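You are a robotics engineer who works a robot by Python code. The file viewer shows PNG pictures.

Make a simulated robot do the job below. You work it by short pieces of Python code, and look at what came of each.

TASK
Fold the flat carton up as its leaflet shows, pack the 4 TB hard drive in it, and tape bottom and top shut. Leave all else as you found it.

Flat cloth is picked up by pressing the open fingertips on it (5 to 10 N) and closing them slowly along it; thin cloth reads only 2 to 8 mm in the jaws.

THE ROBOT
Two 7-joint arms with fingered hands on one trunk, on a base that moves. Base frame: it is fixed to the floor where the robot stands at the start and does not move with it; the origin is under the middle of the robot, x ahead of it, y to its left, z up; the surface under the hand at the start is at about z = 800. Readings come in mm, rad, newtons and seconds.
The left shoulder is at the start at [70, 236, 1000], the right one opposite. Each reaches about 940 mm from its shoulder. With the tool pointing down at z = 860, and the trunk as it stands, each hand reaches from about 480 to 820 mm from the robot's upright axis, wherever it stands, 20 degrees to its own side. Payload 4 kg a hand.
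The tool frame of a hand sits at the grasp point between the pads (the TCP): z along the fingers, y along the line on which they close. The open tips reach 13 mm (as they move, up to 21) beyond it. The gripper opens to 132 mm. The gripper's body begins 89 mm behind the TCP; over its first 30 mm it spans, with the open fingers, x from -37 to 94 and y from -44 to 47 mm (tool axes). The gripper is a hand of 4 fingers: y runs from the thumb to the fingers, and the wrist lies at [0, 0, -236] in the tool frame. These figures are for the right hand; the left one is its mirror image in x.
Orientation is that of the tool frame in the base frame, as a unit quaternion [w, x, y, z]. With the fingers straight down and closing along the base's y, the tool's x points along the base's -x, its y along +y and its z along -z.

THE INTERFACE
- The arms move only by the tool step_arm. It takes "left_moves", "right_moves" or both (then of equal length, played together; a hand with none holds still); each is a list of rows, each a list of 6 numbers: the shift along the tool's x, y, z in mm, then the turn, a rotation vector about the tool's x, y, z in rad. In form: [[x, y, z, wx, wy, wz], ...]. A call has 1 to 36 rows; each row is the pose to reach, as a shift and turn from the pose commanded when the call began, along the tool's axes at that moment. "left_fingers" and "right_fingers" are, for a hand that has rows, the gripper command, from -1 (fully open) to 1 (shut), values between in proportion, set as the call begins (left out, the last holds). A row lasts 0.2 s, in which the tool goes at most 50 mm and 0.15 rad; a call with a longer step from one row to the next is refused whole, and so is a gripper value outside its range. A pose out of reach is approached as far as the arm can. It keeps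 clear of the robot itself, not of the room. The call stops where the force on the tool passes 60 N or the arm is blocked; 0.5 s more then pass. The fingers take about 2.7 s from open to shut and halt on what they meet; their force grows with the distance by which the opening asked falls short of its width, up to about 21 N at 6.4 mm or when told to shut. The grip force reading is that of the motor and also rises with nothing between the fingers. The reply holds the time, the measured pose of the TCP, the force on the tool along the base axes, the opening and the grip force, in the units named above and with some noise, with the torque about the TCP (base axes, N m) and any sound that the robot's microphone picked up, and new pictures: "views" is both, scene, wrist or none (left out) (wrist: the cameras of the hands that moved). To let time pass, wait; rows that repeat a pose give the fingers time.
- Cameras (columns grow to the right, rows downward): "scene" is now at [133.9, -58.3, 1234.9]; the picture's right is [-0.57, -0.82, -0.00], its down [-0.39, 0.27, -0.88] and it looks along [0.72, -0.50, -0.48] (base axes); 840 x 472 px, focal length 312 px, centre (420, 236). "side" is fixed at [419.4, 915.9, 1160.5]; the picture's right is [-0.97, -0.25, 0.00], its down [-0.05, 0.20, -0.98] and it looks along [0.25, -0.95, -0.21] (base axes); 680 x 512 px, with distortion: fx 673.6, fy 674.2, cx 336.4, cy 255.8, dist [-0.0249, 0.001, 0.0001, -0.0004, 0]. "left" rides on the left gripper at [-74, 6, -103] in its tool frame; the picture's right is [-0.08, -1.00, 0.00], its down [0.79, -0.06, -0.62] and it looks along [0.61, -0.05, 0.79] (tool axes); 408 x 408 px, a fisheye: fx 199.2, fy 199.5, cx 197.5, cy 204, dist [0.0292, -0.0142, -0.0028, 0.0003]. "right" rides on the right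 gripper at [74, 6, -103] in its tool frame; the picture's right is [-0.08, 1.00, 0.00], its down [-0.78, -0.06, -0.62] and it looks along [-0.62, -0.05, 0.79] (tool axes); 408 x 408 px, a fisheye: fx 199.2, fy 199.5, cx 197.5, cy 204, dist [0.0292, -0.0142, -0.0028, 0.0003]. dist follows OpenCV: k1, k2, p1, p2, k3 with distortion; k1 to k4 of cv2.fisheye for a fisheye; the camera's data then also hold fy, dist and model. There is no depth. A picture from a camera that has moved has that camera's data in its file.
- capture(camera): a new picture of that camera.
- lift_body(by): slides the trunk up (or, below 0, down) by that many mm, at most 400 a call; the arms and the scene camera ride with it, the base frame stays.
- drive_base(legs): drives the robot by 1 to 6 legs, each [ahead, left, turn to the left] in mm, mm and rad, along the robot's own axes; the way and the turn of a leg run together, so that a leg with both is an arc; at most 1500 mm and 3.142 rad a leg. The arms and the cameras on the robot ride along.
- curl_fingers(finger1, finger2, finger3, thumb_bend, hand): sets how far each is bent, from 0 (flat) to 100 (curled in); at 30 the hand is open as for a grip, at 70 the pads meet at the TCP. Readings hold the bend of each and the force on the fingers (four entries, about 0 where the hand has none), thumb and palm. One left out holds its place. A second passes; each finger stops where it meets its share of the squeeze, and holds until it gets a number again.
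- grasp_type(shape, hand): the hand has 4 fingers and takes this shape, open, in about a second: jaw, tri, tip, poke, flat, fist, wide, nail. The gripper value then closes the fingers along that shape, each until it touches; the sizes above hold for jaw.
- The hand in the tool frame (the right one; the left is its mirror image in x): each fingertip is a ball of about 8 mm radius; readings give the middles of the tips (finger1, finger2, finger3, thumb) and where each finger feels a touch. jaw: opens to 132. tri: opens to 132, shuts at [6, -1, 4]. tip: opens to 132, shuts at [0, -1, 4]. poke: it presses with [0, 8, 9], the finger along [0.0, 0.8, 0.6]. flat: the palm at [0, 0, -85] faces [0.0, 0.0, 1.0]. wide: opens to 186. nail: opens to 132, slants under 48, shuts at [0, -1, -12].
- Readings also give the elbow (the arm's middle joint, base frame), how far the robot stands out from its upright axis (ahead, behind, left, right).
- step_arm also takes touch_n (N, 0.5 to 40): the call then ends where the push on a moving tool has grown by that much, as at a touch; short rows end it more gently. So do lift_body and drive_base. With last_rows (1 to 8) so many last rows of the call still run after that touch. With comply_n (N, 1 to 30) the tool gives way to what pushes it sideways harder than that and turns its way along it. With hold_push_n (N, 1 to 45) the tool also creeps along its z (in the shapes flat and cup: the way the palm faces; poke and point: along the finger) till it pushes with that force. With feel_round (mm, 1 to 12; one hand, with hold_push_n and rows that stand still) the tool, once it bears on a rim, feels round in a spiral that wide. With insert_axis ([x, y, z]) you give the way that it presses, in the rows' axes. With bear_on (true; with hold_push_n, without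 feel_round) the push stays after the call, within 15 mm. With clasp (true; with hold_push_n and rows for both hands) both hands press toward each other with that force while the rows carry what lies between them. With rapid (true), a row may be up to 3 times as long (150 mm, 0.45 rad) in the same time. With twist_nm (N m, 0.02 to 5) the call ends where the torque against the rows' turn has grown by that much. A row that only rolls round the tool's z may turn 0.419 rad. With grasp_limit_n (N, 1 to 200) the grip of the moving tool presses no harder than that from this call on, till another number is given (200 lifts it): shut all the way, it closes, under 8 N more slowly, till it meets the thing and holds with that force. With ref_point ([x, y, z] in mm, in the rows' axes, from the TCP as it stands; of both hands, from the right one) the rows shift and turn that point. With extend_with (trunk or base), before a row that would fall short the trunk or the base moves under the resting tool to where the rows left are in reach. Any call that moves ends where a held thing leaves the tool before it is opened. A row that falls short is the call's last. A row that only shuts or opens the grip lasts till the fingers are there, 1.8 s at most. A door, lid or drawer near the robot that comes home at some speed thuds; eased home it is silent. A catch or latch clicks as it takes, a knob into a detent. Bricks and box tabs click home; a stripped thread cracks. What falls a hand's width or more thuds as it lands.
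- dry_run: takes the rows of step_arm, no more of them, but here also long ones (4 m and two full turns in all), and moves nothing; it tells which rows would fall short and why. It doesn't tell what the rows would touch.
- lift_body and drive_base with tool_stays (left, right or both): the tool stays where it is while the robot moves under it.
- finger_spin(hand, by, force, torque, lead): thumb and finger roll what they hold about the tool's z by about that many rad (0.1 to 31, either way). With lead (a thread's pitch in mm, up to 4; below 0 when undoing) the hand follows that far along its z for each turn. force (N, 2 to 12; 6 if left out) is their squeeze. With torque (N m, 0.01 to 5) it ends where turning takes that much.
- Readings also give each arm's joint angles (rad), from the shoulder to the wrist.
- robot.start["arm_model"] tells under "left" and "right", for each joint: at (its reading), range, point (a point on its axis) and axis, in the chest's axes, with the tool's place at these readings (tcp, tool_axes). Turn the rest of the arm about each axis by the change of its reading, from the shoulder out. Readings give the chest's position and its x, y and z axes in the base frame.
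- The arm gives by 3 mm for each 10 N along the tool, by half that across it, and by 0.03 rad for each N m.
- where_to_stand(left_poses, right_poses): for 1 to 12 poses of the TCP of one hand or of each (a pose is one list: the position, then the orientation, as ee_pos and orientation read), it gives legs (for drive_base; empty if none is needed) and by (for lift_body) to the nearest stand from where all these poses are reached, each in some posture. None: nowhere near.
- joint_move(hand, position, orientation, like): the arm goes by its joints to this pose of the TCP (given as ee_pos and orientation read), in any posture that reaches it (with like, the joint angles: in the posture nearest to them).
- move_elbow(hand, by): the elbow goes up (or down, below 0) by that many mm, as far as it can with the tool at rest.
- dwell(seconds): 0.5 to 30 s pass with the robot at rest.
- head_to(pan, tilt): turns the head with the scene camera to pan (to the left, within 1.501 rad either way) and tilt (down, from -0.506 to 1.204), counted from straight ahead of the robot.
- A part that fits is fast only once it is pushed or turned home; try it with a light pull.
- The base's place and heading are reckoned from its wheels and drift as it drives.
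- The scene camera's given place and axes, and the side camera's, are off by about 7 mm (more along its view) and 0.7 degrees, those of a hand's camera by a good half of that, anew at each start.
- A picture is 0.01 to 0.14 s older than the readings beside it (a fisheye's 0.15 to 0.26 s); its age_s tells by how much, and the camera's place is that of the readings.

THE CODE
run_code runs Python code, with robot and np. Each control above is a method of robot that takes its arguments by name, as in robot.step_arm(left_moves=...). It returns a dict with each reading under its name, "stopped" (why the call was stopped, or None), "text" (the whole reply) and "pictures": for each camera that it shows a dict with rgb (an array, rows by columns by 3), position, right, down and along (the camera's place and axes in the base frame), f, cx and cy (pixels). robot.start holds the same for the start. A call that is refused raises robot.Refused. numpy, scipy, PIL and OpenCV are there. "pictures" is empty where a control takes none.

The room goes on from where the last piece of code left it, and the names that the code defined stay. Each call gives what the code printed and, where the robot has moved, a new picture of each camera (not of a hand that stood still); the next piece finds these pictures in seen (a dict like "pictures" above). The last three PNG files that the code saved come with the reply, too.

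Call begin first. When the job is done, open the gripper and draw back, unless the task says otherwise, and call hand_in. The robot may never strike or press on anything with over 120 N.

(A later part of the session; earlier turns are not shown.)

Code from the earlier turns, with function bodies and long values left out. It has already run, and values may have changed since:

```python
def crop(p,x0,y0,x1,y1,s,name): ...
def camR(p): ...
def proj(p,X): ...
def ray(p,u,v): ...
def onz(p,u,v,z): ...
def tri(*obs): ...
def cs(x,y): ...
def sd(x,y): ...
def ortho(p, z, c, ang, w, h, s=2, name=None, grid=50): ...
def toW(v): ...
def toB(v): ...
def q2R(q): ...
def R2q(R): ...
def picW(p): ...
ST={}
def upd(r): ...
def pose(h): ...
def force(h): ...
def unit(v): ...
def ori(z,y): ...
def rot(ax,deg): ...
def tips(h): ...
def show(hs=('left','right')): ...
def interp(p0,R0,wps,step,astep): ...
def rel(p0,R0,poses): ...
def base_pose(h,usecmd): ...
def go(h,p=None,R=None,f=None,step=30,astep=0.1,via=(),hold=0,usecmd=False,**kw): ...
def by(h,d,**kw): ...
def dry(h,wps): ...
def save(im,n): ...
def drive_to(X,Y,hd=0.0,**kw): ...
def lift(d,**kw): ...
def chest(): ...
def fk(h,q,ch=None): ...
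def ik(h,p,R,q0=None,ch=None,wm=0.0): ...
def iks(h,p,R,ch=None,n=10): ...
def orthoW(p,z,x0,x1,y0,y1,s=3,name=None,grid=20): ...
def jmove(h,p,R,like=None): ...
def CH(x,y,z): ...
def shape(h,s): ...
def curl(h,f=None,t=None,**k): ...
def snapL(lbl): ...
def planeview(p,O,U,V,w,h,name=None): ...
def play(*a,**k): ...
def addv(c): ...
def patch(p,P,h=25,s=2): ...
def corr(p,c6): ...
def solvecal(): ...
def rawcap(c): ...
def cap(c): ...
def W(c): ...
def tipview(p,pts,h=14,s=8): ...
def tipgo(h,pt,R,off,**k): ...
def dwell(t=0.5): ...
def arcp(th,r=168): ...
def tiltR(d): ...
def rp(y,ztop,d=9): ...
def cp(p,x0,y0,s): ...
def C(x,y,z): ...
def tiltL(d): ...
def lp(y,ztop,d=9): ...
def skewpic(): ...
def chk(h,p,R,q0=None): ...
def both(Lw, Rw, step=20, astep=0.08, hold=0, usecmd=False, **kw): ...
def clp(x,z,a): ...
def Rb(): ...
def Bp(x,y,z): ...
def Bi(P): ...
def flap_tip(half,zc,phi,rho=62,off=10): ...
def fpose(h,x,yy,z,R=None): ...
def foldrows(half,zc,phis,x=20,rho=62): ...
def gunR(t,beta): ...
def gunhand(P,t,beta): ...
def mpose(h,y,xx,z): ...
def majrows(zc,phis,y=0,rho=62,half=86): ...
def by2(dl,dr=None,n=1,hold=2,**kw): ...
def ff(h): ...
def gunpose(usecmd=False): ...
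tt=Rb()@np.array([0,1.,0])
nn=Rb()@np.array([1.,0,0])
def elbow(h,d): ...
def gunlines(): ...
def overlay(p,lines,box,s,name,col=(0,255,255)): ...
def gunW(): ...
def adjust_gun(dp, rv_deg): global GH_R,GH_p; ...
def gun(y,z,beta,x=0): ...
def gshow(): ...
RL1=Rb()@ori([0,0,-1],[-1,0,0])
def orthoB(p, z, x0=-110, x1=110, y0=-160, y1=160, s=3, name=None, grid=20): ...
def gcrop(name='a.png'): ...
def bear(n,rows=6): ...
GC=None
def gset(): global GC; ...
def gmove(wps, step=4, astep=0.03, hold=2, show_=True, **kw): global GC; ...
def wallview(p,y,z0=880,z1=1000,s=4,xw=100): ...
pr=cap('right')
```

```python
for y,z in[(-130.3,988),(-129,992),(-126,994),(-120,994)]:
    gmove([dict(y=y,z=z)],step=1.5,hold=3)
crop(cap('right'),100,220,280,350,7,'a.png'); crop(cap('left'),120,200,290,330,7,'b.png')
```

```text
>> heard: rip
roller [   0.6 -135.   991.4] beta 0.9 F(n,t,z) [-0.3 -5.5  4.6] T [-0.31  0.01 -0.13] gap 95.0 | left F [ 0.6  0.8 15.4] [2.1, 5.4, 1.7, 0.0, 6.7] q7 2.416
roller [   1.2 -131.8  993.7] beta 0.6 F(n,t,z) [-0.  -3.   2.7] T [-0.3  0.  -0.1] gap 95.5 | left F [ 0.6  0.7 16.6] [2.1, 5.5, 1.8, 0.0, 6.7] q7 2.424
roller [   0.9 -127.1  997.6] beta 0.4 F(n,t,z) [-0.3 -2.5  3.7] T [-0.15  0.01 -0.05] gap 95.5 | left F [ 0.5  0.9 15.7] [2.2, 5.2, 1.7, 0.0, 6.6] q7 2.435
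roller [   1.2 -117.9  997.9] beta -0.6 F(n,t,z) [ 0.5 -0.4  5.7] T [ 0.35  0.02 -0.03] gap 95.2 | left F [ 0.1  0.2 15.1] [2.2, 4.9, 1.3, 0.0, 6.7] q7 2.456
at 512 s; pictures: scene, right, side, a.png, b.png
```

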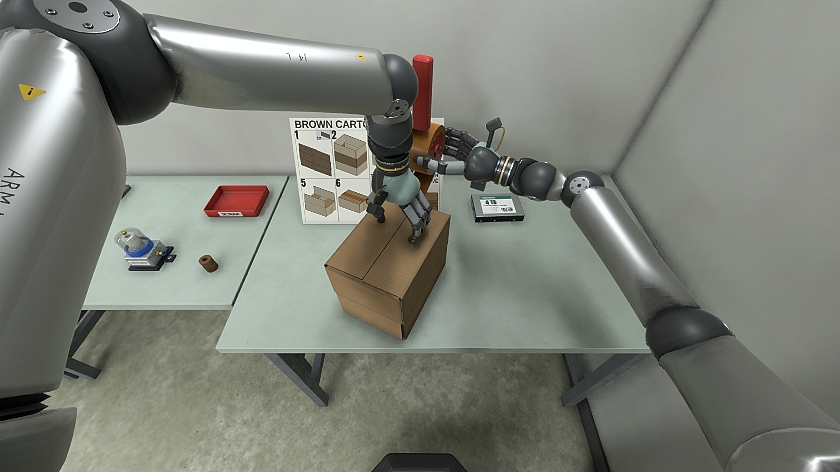

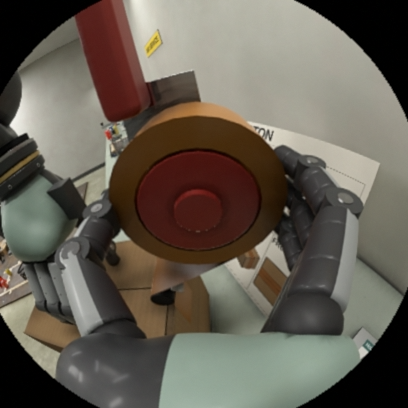

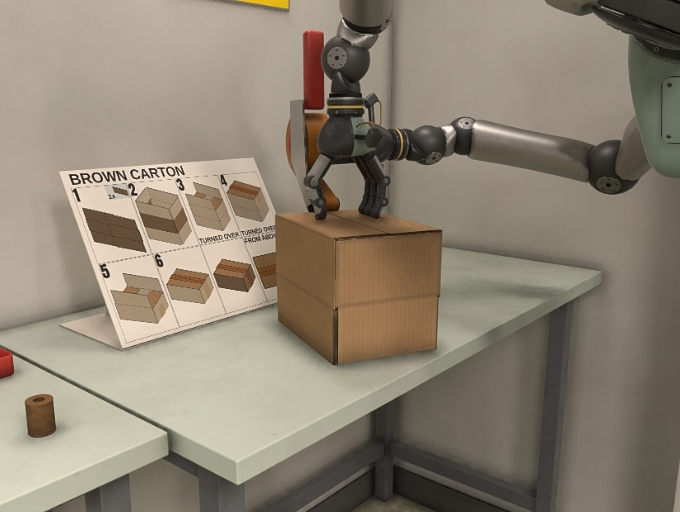

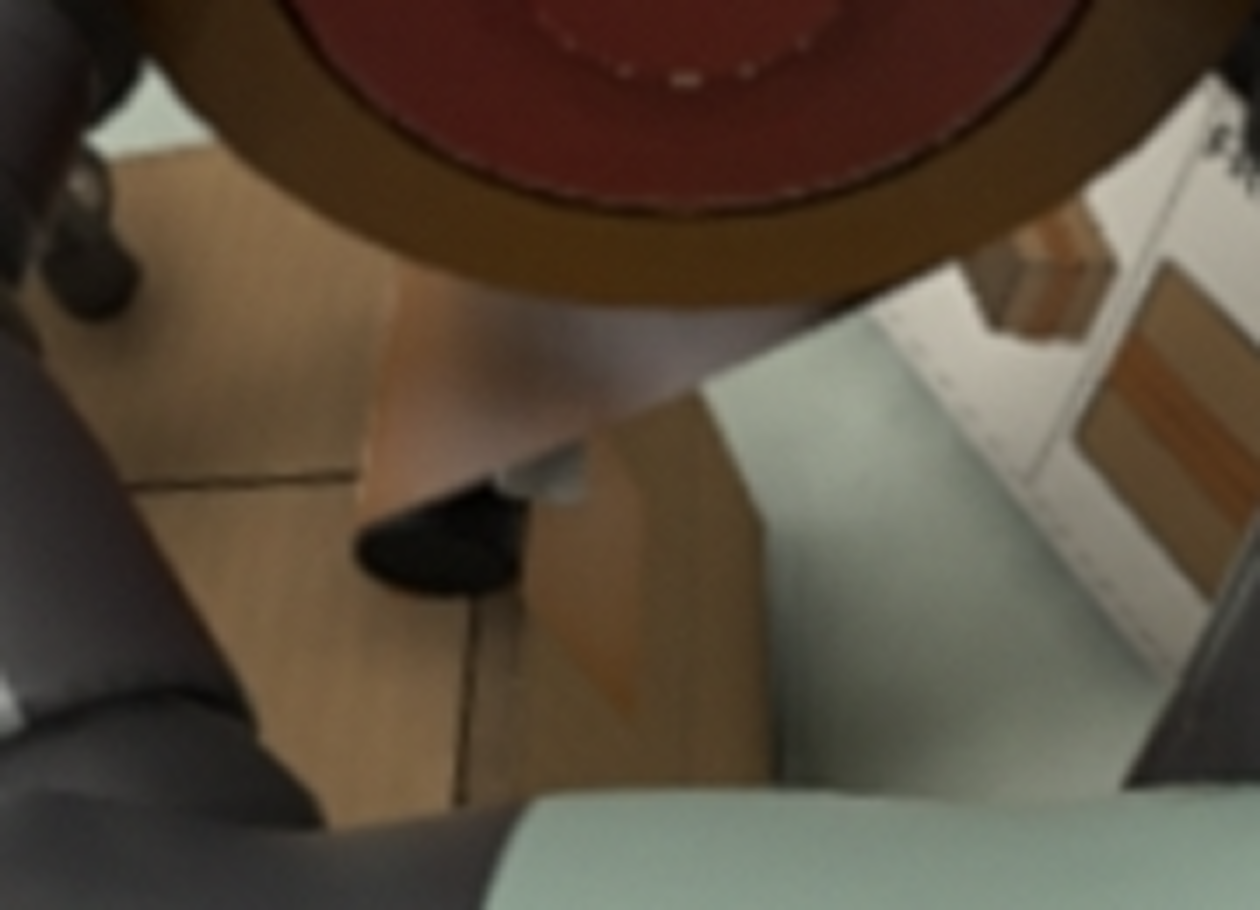

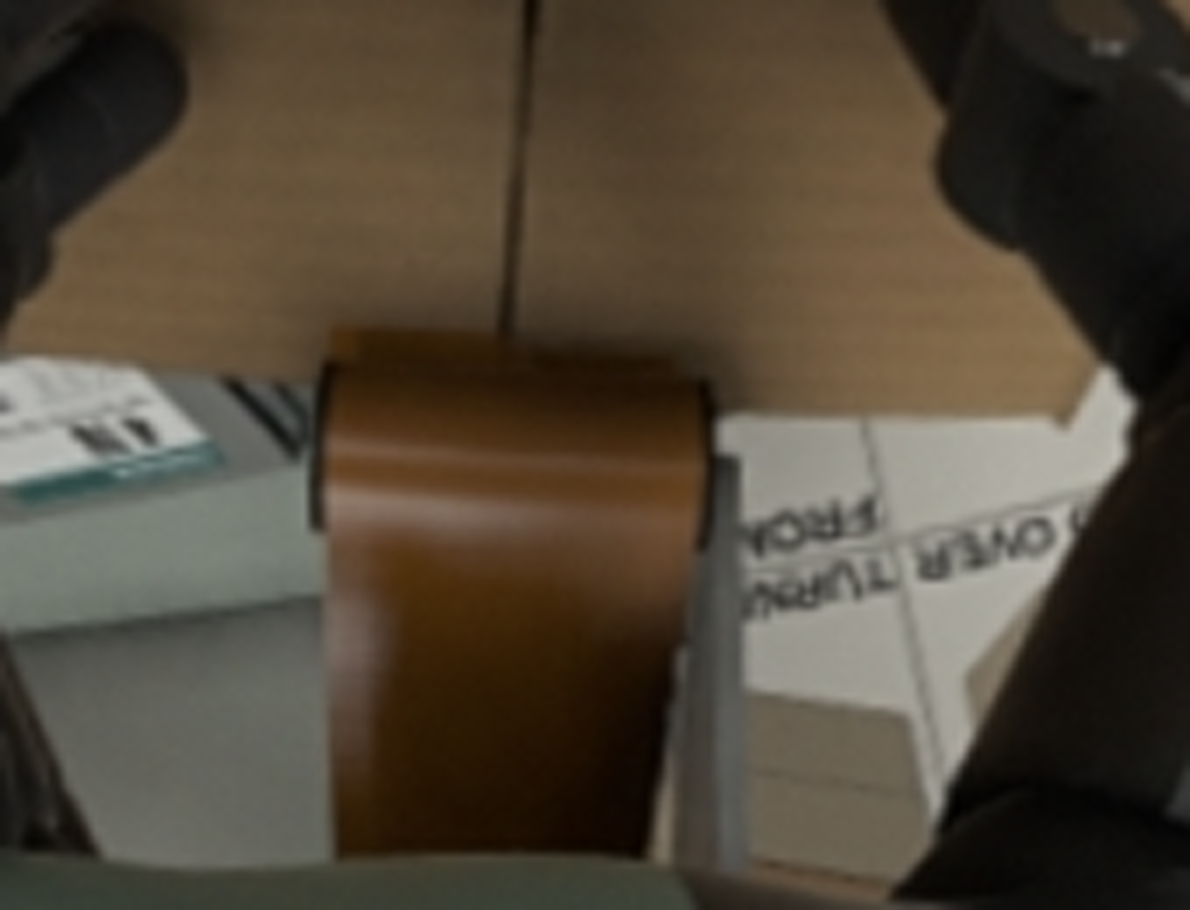

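```python
gmove([dict(y=-114,z=992),dict(y=-111,z=991)],step=1.5,hold=3)
go('left',Bp(0,-28,1014),RL1,step=3,quiet=True); gshow()
go('left',Bp(0,70,1014),RL1,step=15,quiet=True,usecmd=True)
go('left',Bp(0,70,1002),RL1,step=3,quiet=True,usecmd=True); bear(14); gshow()
crop(cap('left'),100,150,310,330,6,'b.png')
```

```text
roller [   0.7 -107.6  998.7] beta -0.8 F(n,t,z) [ 0.1 -0.6 10. ] T [ 0.53 -0.    0.01] gap 95.8 | left F [-0.9 -0.8 16.1] [2.1, 5.0, 1.3, 0.1, 6.5] q7 2.48
STOPPED: stopped in row 5 (left hand): the held thing left the tool; the commanded pose is now the measured one
roller [   3.6 -108.   998.9] beta -1.5 F(n,t,z) [0.7 0.2 1.6] T [ 0.15  0.01 -0.02] gap 95.7 | left F [-0.5 -0.4 -0.2] [0.0, 0.1, 0.0, 0.1, 0.0] q7 2.492
[]
[[-42.0, 93.6, 997.4], [-42.9, 71.8, 996.6], [-42.9, 47.8, 998.1], [44.3, 70.5, 997.9]]
roller [   1.1 -106.7  999.2] beta -1.4 F(n,t,z) [-0.1  0.2  2.9] T [ 0.14 -0.03  0.03] gap 95.5 | left F [-0.6  1.4 13.5] [3.2, 1.3, 4.0, 0.1, 4.7] q7 2.487
at 520 s; pictures: scene, right, left, side, b.png
```

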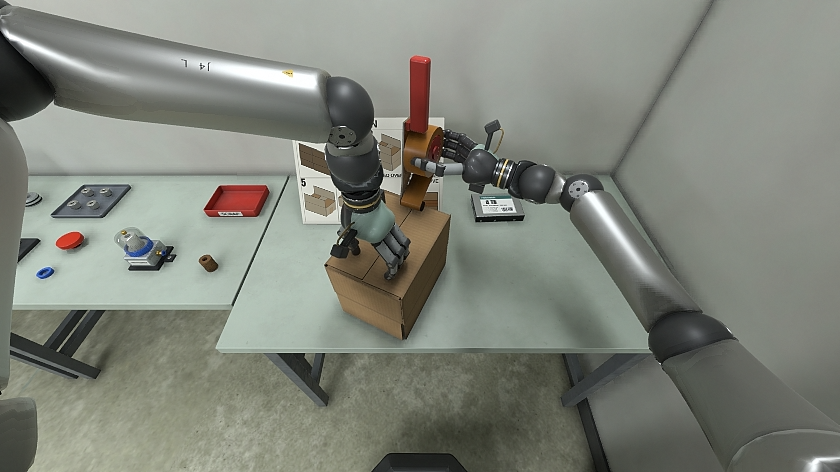

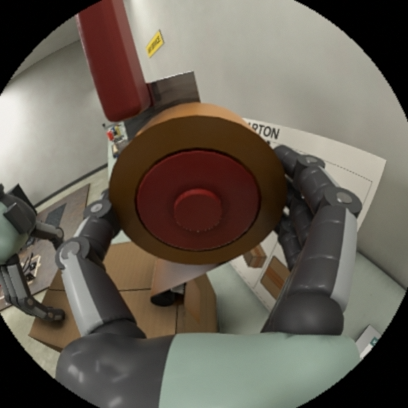

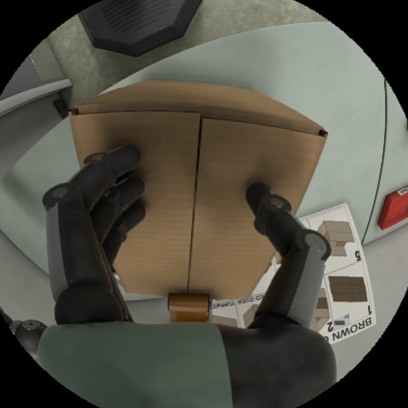

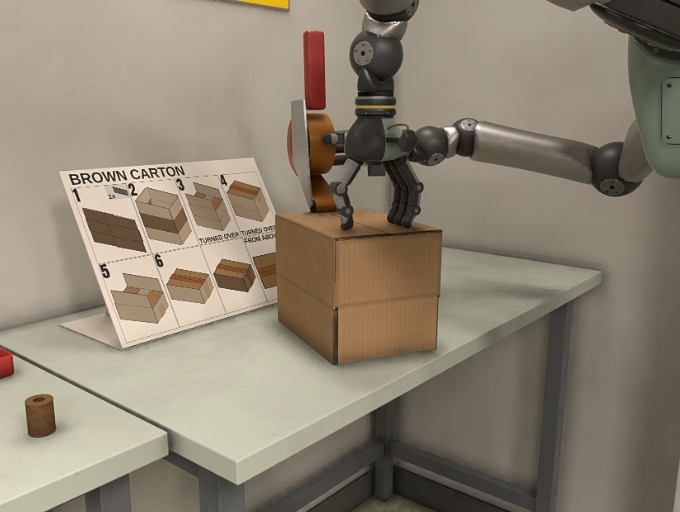

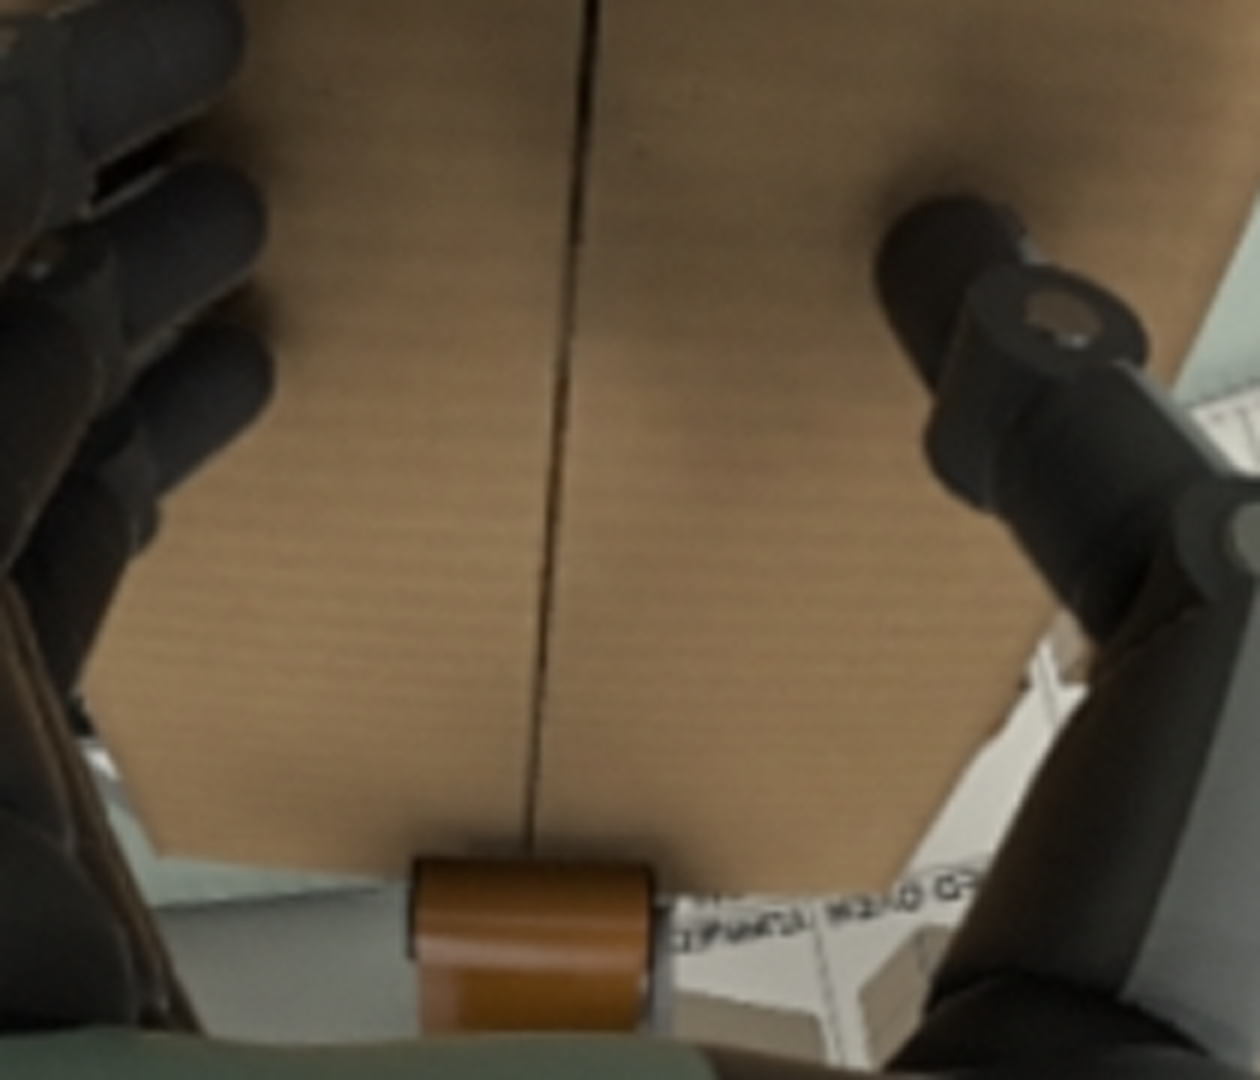

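```python
gset(); print(GC)
def Fz(): return (force('right')+[0,0,3.9])[2]
gmove([dict(z=GC['z']-5,x=0.5)],step=1.5,hold=3)
for y in(-85,-55,-20):
    dz=np.clip((Fz()-8.5)/1.3,-2,2)
    gmove([dict(y=y,z=GC['z']+dz)],step=4,hold=3)
crop(cap('scene'),330,130,490,290,7,'a.png')
```

```text
{'x': np.float64(1.0963287175942051), 'y': np.float64(-106.67208564339342), 'z': np.float64(999.1951015301368), 'beta': np.float64(-1.356042295639631)}
roller [   3.2 -107.8  997.5] beta -1.6 F(n,t,z) [-0.4 -0.8 10. ] T [0.54 0.01 0.01] gap 95.5 | left F [ 1.   0.1 12.4] [5.1, 5.0, 0.3, 0.0, 2.5] q7 2.487
  >> heard: rip
roller [  3.1 -86.3 999.1] beta -1.4 F(n,t,z) [ 0.2 -1.   9. ] T [ 0.41 -0.02 -0.01] gap 95.8 | left F [-0.1  2.2 13.5] [3.3, 2.5, 1.9, 0.0, 5.8] q7 2.505
  >> heard: rip, rip
roller [  2.2 -56.2 997.4] beta -1.6 F(n,t,z) [ 0.3 -0.1  9.4] T [ 0.48 -0.01  0.01] gap 95.8 | left F [ 0.1  2.6 13.5] [2.3, 6.9, 0.7, 0.1, 3.0] q7 2.524
  >> heard: rip, rip
roller [  2.  -20.8 998.1] beta -1.7 F(n,t,z) [ 0.1 -1.3  7. ] T [0.43 0.03 0.01] gap 94.9 | left F [-0.3  1.8 15.2] [7.1, 1.2, 0.5, 0.0, 6.4] q7 2.539
at 529 s; pictures: scene, right, side, a.png
```

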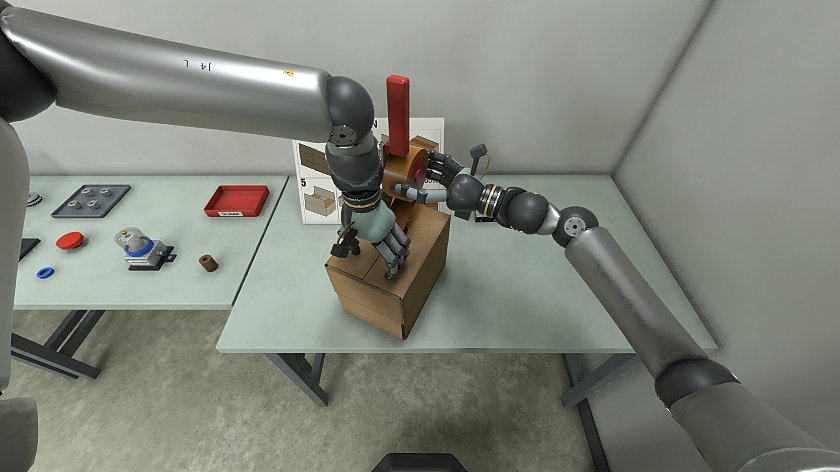

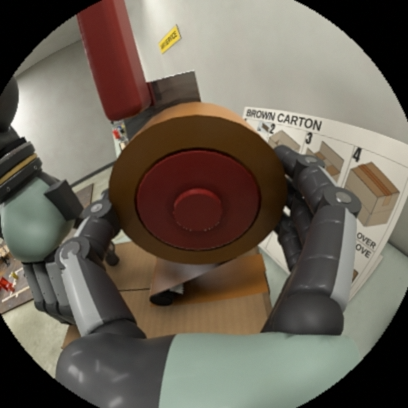

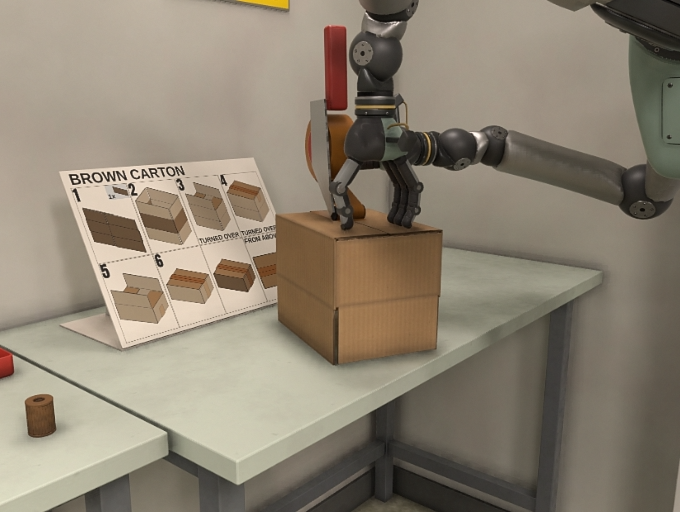

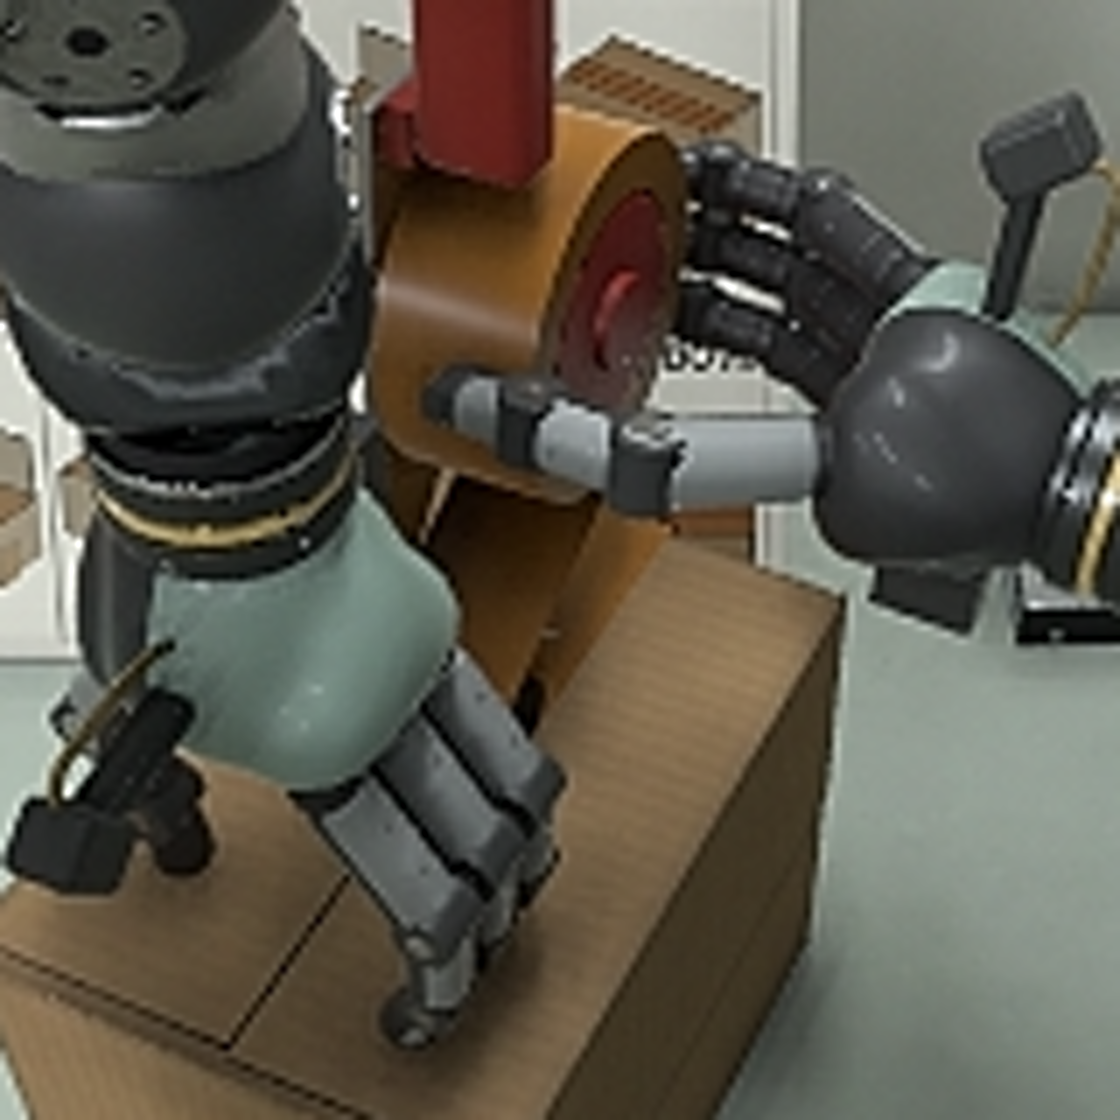

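```python
r=go('left',Bp(0,70,1020),RL1,step=4,quiet=True)
if r['stopped']: gset()
r=go('left',Bp(190,40,1060),RL1,via=[(Bp(30,75,1045),None)],step=20,quiet=True)
if r['stopped']: gset()
def press_z(F=8.5,k=1.5,n=3):
    for i in range(n):
        if abs(Fz()-F)<1.8: break
        gmove([dict(z=GC['z']+np.clip((Fz()-F)/k,-4,4))],step=1.5,hold=3)
gshow(); press_z()
for y,b in zip(np.linspace(-5,105,8),np.linspace(7,65,8)):
    dz=np.clip((Fz()-8.5)/1.5,-2.5,2.5)
    r=gmove([dict(y=y,z=GC['z']+dz+0.5,beta=b,x=0)],step=4,astep=0.03,hold=3)
    if r['stopped'] or Fz()>16: break
    if Fz()<5.5: press_z()
crop(cap('scene'),300,150,480,330,6,'a.png')
```

```text
roller [  2.2 -20.4 998. ] beta -1.8 F(n,t,z) [-0.4 -0.5  7.8] T [ 0.43 -0.01  0.03] gap 94.9 | left F [-0.2  0.3 -0.2] [0.0, 0.0, 0.0, 0.0, 0.0] q7 2.545
roller [  0.3  -7.2 998.2] beta 6.7 F(n,t,z) [0.2 0.2 9.2] T [ 0.42  0.02 -0.01] gap 94.9 | left F [-0.  -0.8  0.3] [0.1, 0.0, 0.0, 0.0, 0.1] q7 2.436
  >> heard: rip
roller [  2.6   9.4 999.3] beta 15.2 F(n,t,z) [-0.5 -2.   9.3] T [0.2  0.01 0.01] gap 95.0 | left F [-0.3 -0.   0.6] [0.0, 0.0, 0.0, 0.0, 0.1] q7 2.309
  >> heard: rip
roller [   2.    23.7 1000.8] beta 23.9 F(n,t,z) [-0.1 -0.9  8.8] T [ 0.   -0.04  0.03] gap 95.0 | left F [ 0.6 -0.   0.7] [0.1, 0.1, 0.1, 0.1, 0.1] q7 2.169
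  >> heard: rip
roller [   2.7   39.2 1002.5] beta 32.7 F(n,t,z) [ 0.5 -0.4  9.9] T [-0.16 -0.02 -0.01] gap 95.0 | left F [-0.4  0.3 -0.1] [0.0, 0.1, 0.1, 0.1, 0.0] q7 2.007
roller [   2.4   54.  1002.2] beta 41.1 F(n,t,z) [ 0.4 -0.6  8.4] T [-0.33 -0.05 -0.05] gap 95.0 | left F [-0.  -0.8  0.3] [0.0, 0.0, 0.0, 0.0, 0.0] q7 1.843
  >> heard: rip
roller [   1.    68.4 1001.9] beta 49.7 F(n,t,z) [ 0.9 -1.1 10.3] T [-0.53 -0.07 -0.02] gap 95.2 | left F [ 0.3  0.3 -0.3] [0.1, 0.0, 0.0, 0.1, 0.0] q7 1.644
  >> heard: rip
roller [   1.7   84.  1004.1] beta 58.2 F(n,t,z) [ 0.8 -0.9  6.9] T [-0.52 -0.03 -0.01] gap 95.2 | left F [ 0.5  0.5 -0.2] [0.0, 0.0, 0.0, 0.0, 0.0] q7 1.428
  >> heard: rip
roller [   1.9   99.3 1002.8] beta 66.5 F(n,t,z) [-0.5 -0.8  7.5] T [-0.72 -0.07 -0.03] gap 95.2 | left F [0.2 0.1 0.5] [0.1, 0.0, 0.0, 0.2, 0.0] q7 1.197
at 547 s; pictures: scene, right, left, side, a.png
```

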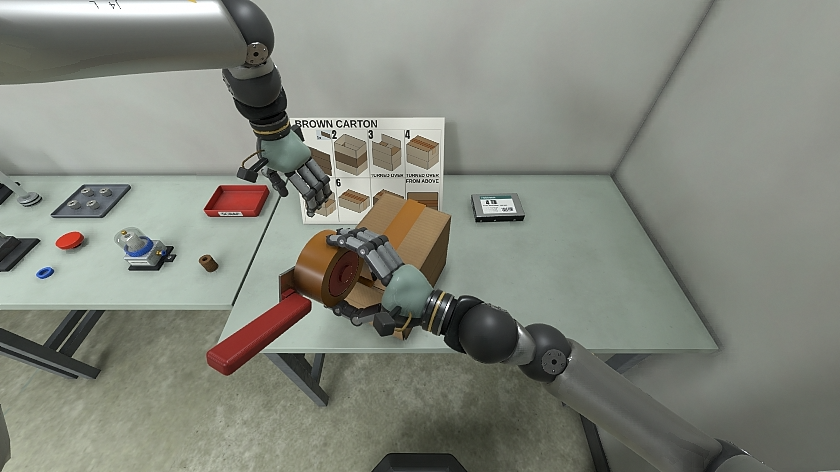

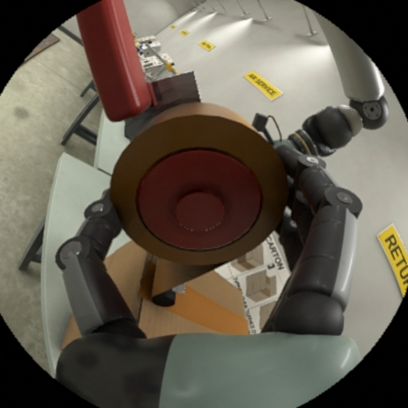

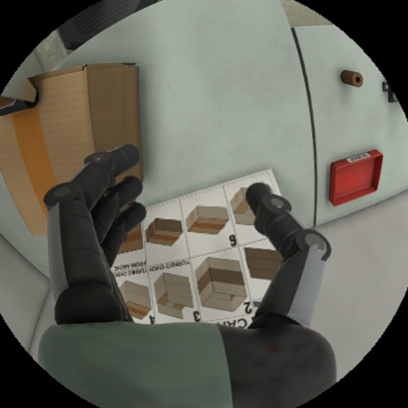

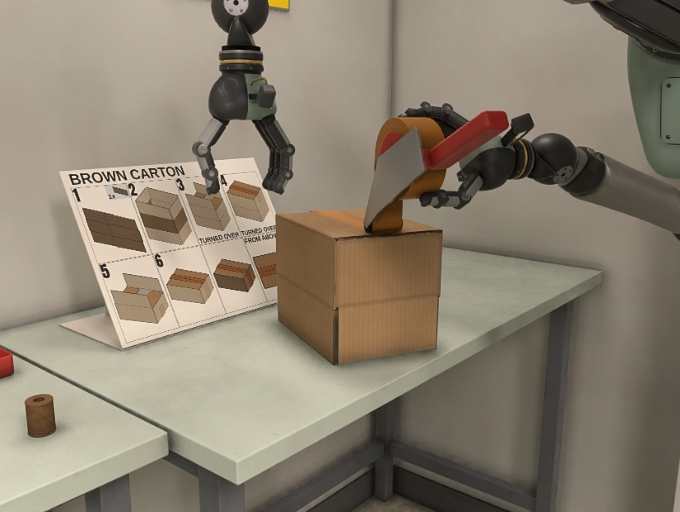

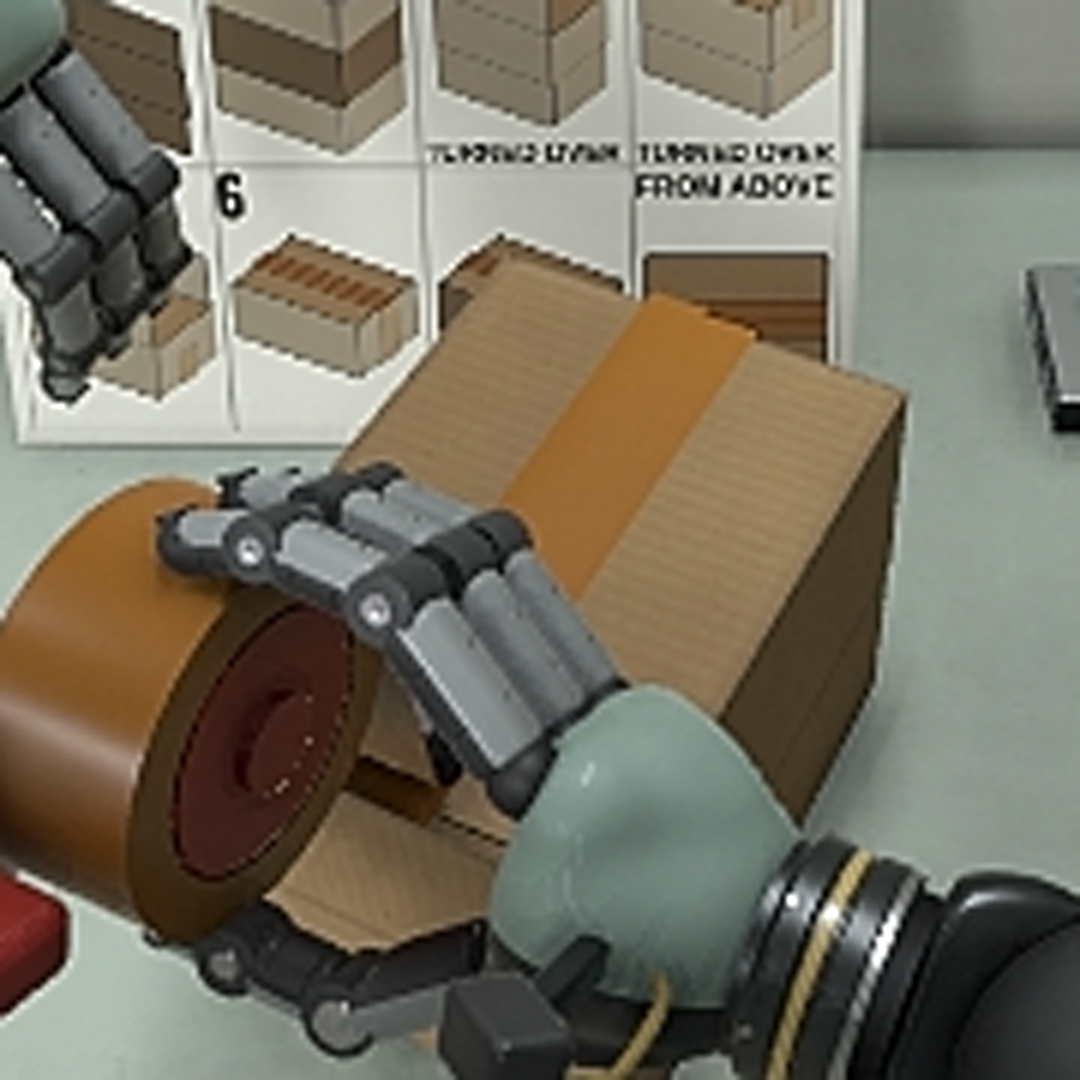

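```python
r=go('left',Bp(0,-12,1004),RL1,via=[(Bp(0,-12,1040),None)],step=12,quiet=True); bear(20)
gshow(); print(GC)
gmove([dict(y=118)],step=3,hold=3)
gmove([dict(y=124,z=GC['z']-1)],step=2,hold=3)
```

```text
[]
[[-45.1, 11.4, 998.4], [-45.0, -11.5, 997.6], [-44.3, -34.7, 997.6], [41.6, -12.0, 998.6]]
roller [   0.3  101.5 1003.1] beta 66.5 F(n,t,z) [ 0.6 -0.   7.9] T [-0.61 -0.06  0.  ] gap 95.5 | left F [ 0.3  2.6 18.6] [3.2, 4.4, 5.2, 0.0, 5.7] q7 1.197
{'x': 0, 'y': np.float64(105.0), 'z': np.float64(1002.1592040942393), 'beta': np.float64(65.0)}
roller [   1.7  114.8 1003.2] beta 66.5 F(n,t,z) [-0.9 -0.4  7.9] T [-0.66 -0.05  0.  ] gap 95.5 | left F [-0.9  3.  21.1] [4.3, 3.5, 6.0, 0.0, 6.5] q7 1.164
roller [  1.4 125.5 999.5] beta 65.4 F(n,t,z) [-0.5  4.5  3.2] T [0.11 0.01 0.03] gap 94.7 | left F [ 0.3  0.8 20.4] [6.4, 6.3, 2.1, 0.1, 5.3] q7 1.168
at 557 s; pictures: scene, right, left, side
```

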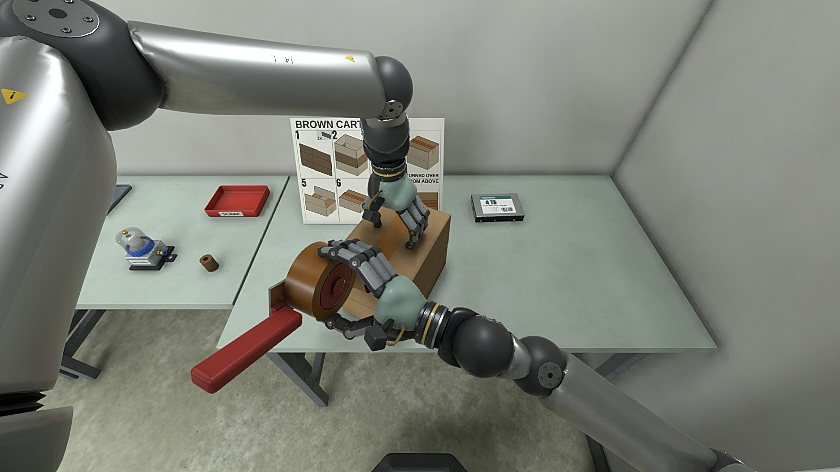

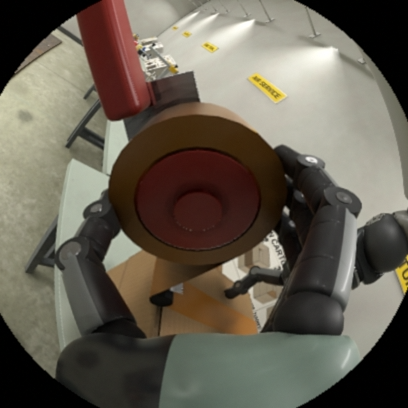

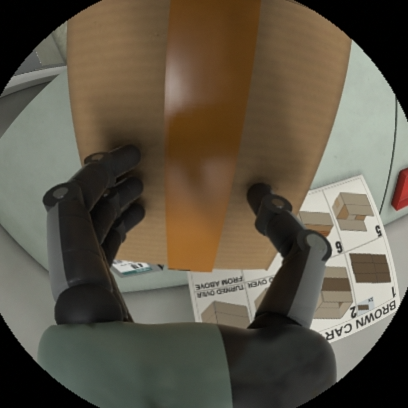

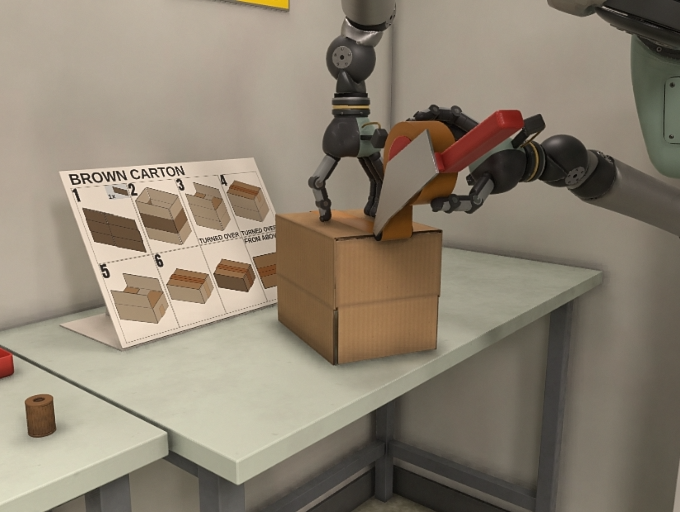

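```python
def Ft(): return force('right')@tt
for z in(996,988,975,960,946):
    dy=np.clip((Ft()-7)/0.9,-2,2) if z<990 else 0
    r=gmove([dict(z=z,y=GC['y']+dy)],step=2.5,hold=3)
    if r['stopped']: break
crop(cap('side'),320,130,500,330,6,'a.png'); crop(cap('right'),100,200,280,350,7,'b.png')
```

```text
roller [  1.6 126.2 998. ] beta 65.7 F(n,t,z) [ 0.   6.2 11.5] T [-0.1  -0.01  0.05] gap 94.7 | left F [ 1.1  1.4 20.1] [4.3, 3.1, 8.9, 0.0, 3.7] q7 1.15
roller [  1.7 128.  996.9] beta 66.1 F(n,t,z) [ 0.  11.3 19.2] T [-0.29  0.04  0.07] gap 95.4 | left F [ 0.4 -1.1 19. ] [5.8, 7.3, 0.3, 0.0, 5.6] q7 1.131
  >> heard: rip
roller [  1.1 127.4 969.3] beta 64.8 F(n,t,z) [-0.1  3.5 -0.3] T [ 0.26  0.03 -0.01] gap 95.2 | left F [-0.6  3.  21. ] [6.0, 4.3, 5.3, 0.1, 5.0] q7 1.107
roller [  0.7 126.7 956. ] beta 64.6 F(n,t,z) [0.3 5.6 1.3] T [ 0.5   0.04 -0.01] gap 95.2 | left F [-1.1  2.  20.5] [4.9, 4.4, 3.7, 0.0, 7.4] q7 1.086
  >> heard: rip
roller [  1.9 126.3 941.4] beta 64.1 F(n,t,z) [-1.2  6.6  0.6] T [ 0.61  0.06 -0.04] gap 95.2 | left F [-1.3  0.7 19.9] [3.7, 2.5, 7.5, 0.0, 6.5] q7 1.072
at 566 s; pictures: scene, right, side, a.png, b.png
```

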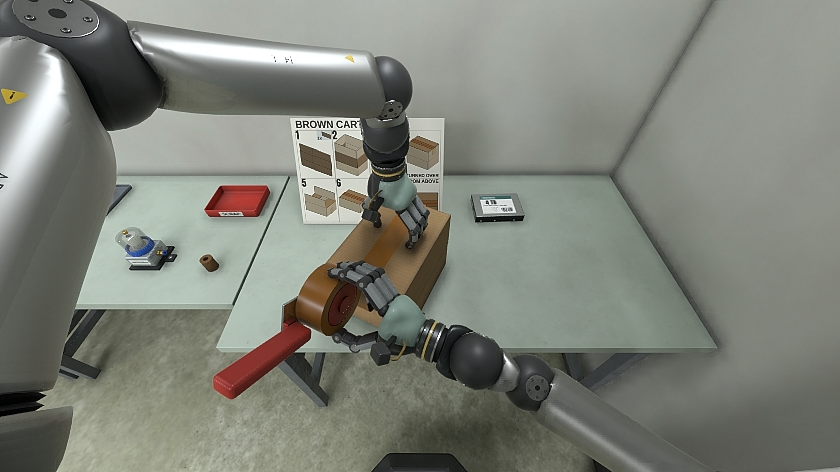

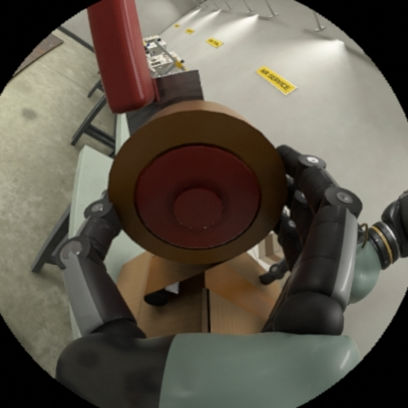

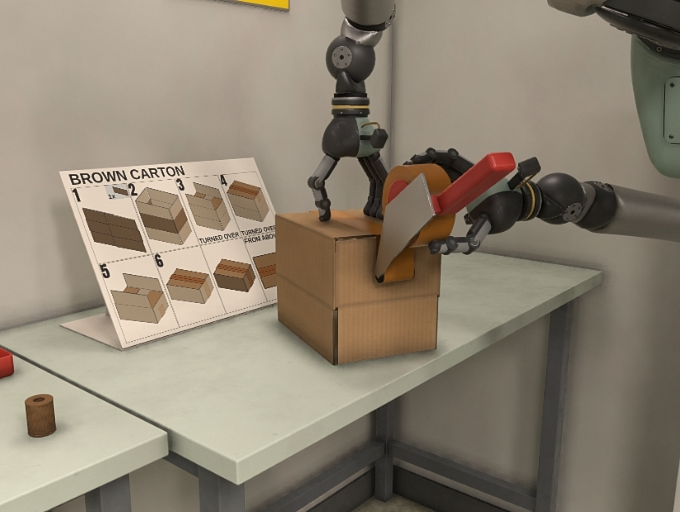

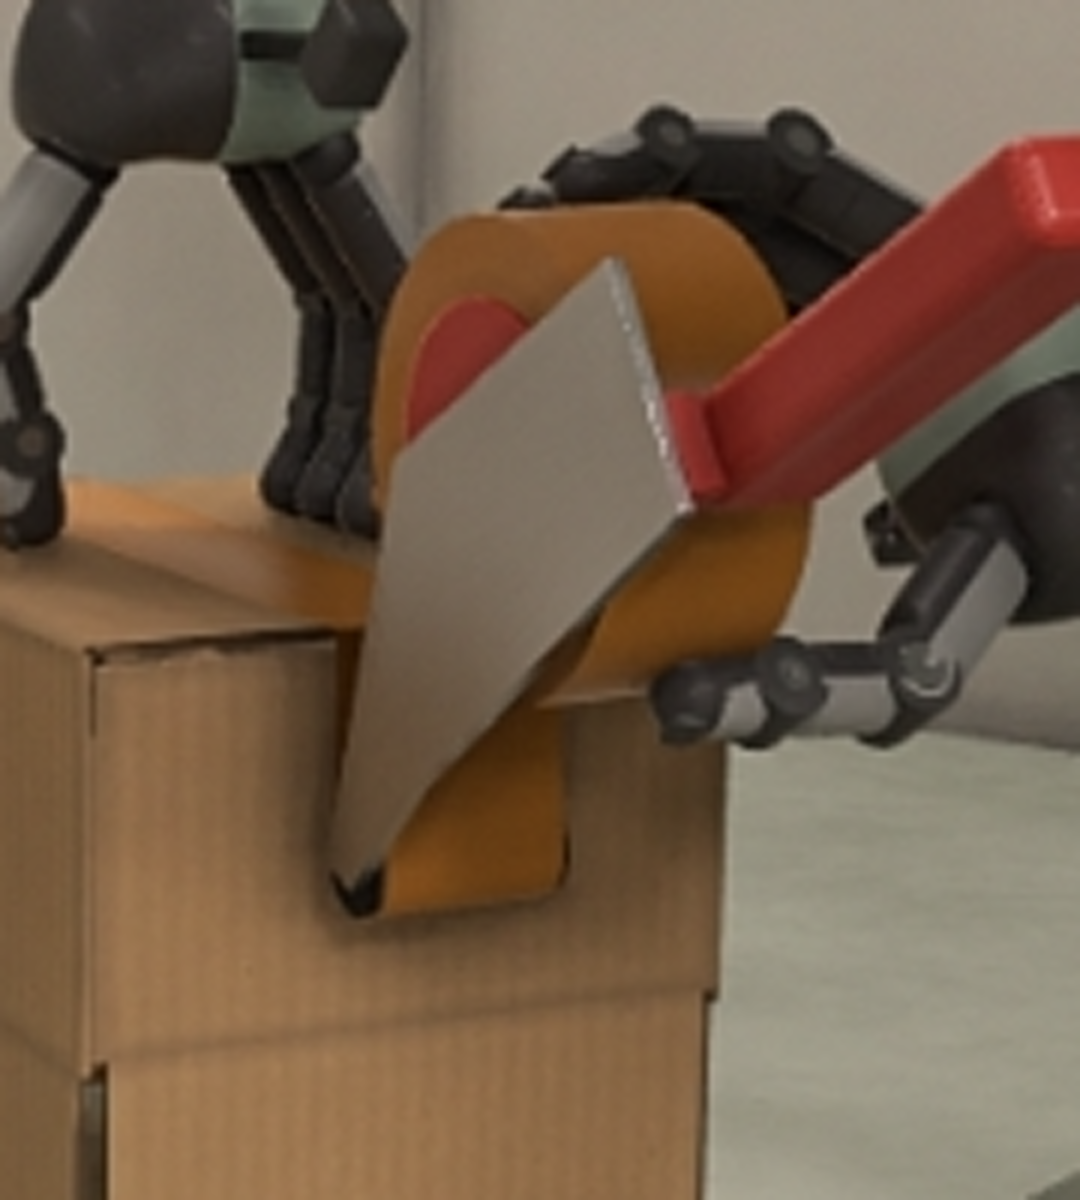

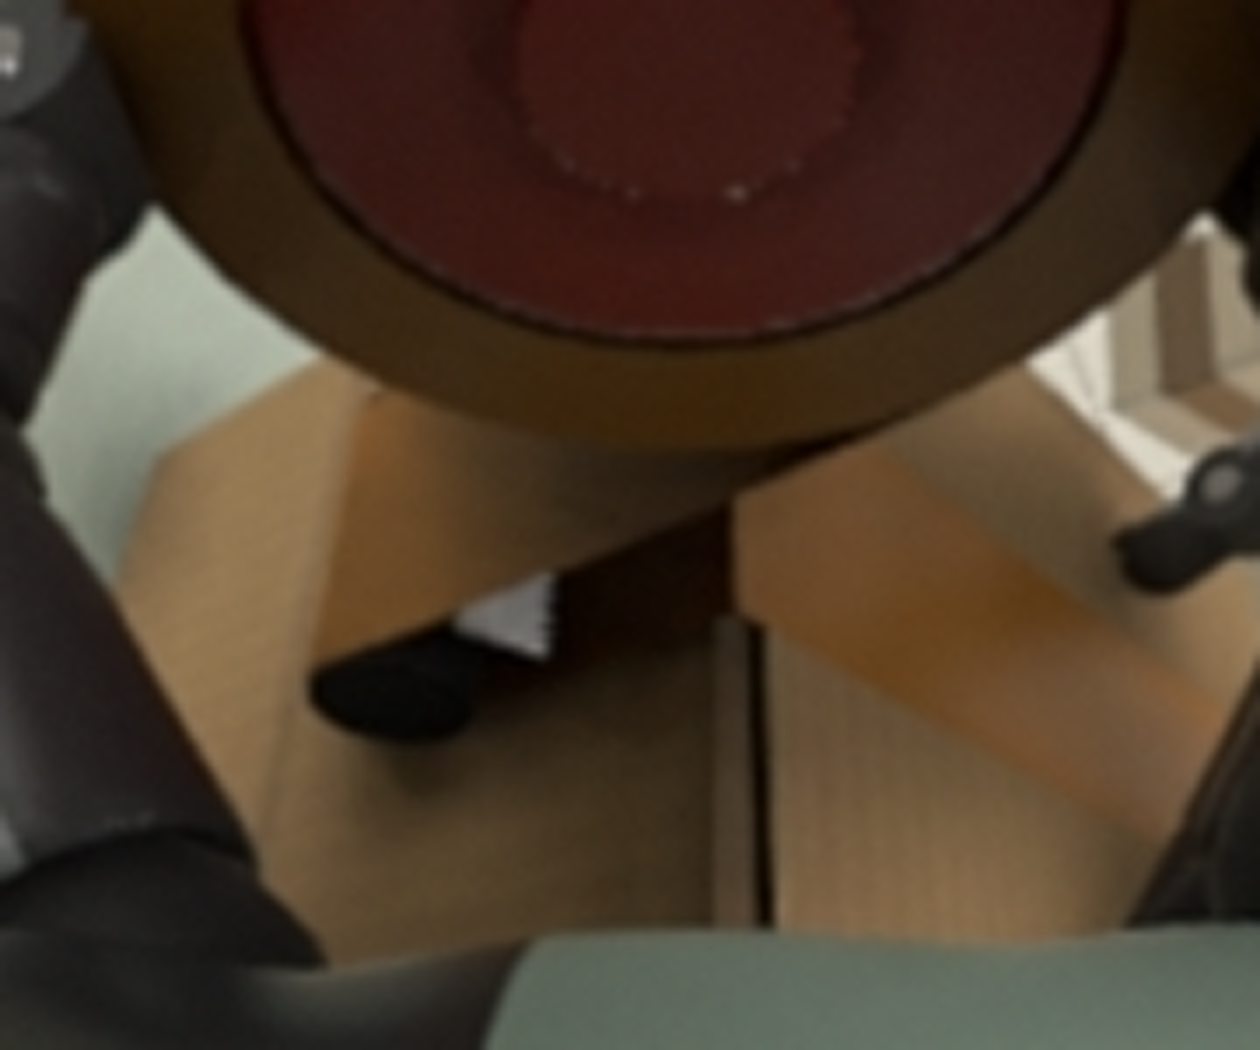

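```python
pr,sd_,sc=cap('right'),cap('side'),cap('scene')
X,e=tri((pr,156.2,299.8),(sd_,412.0,273.5)); print(Bi(X),e)
P,G_=gunpose(); print('in gun frame',G_.T@(X-P))
overlay(sd_,gunW(),(350,140,530,300),6,'a.png'); overlay(pr,gunW(),(60,0,340,330),3,'b.png'); overlay(sc,gunW(),(200,240,420,410),5,'c.png');
```

```text
[-26.51 135.23 932.4 ] [3.7, 3.7]
in gun frame [  4.25 -12.11 -28.35]
at 566 s; pictures: a.png, b.png, c.png
```

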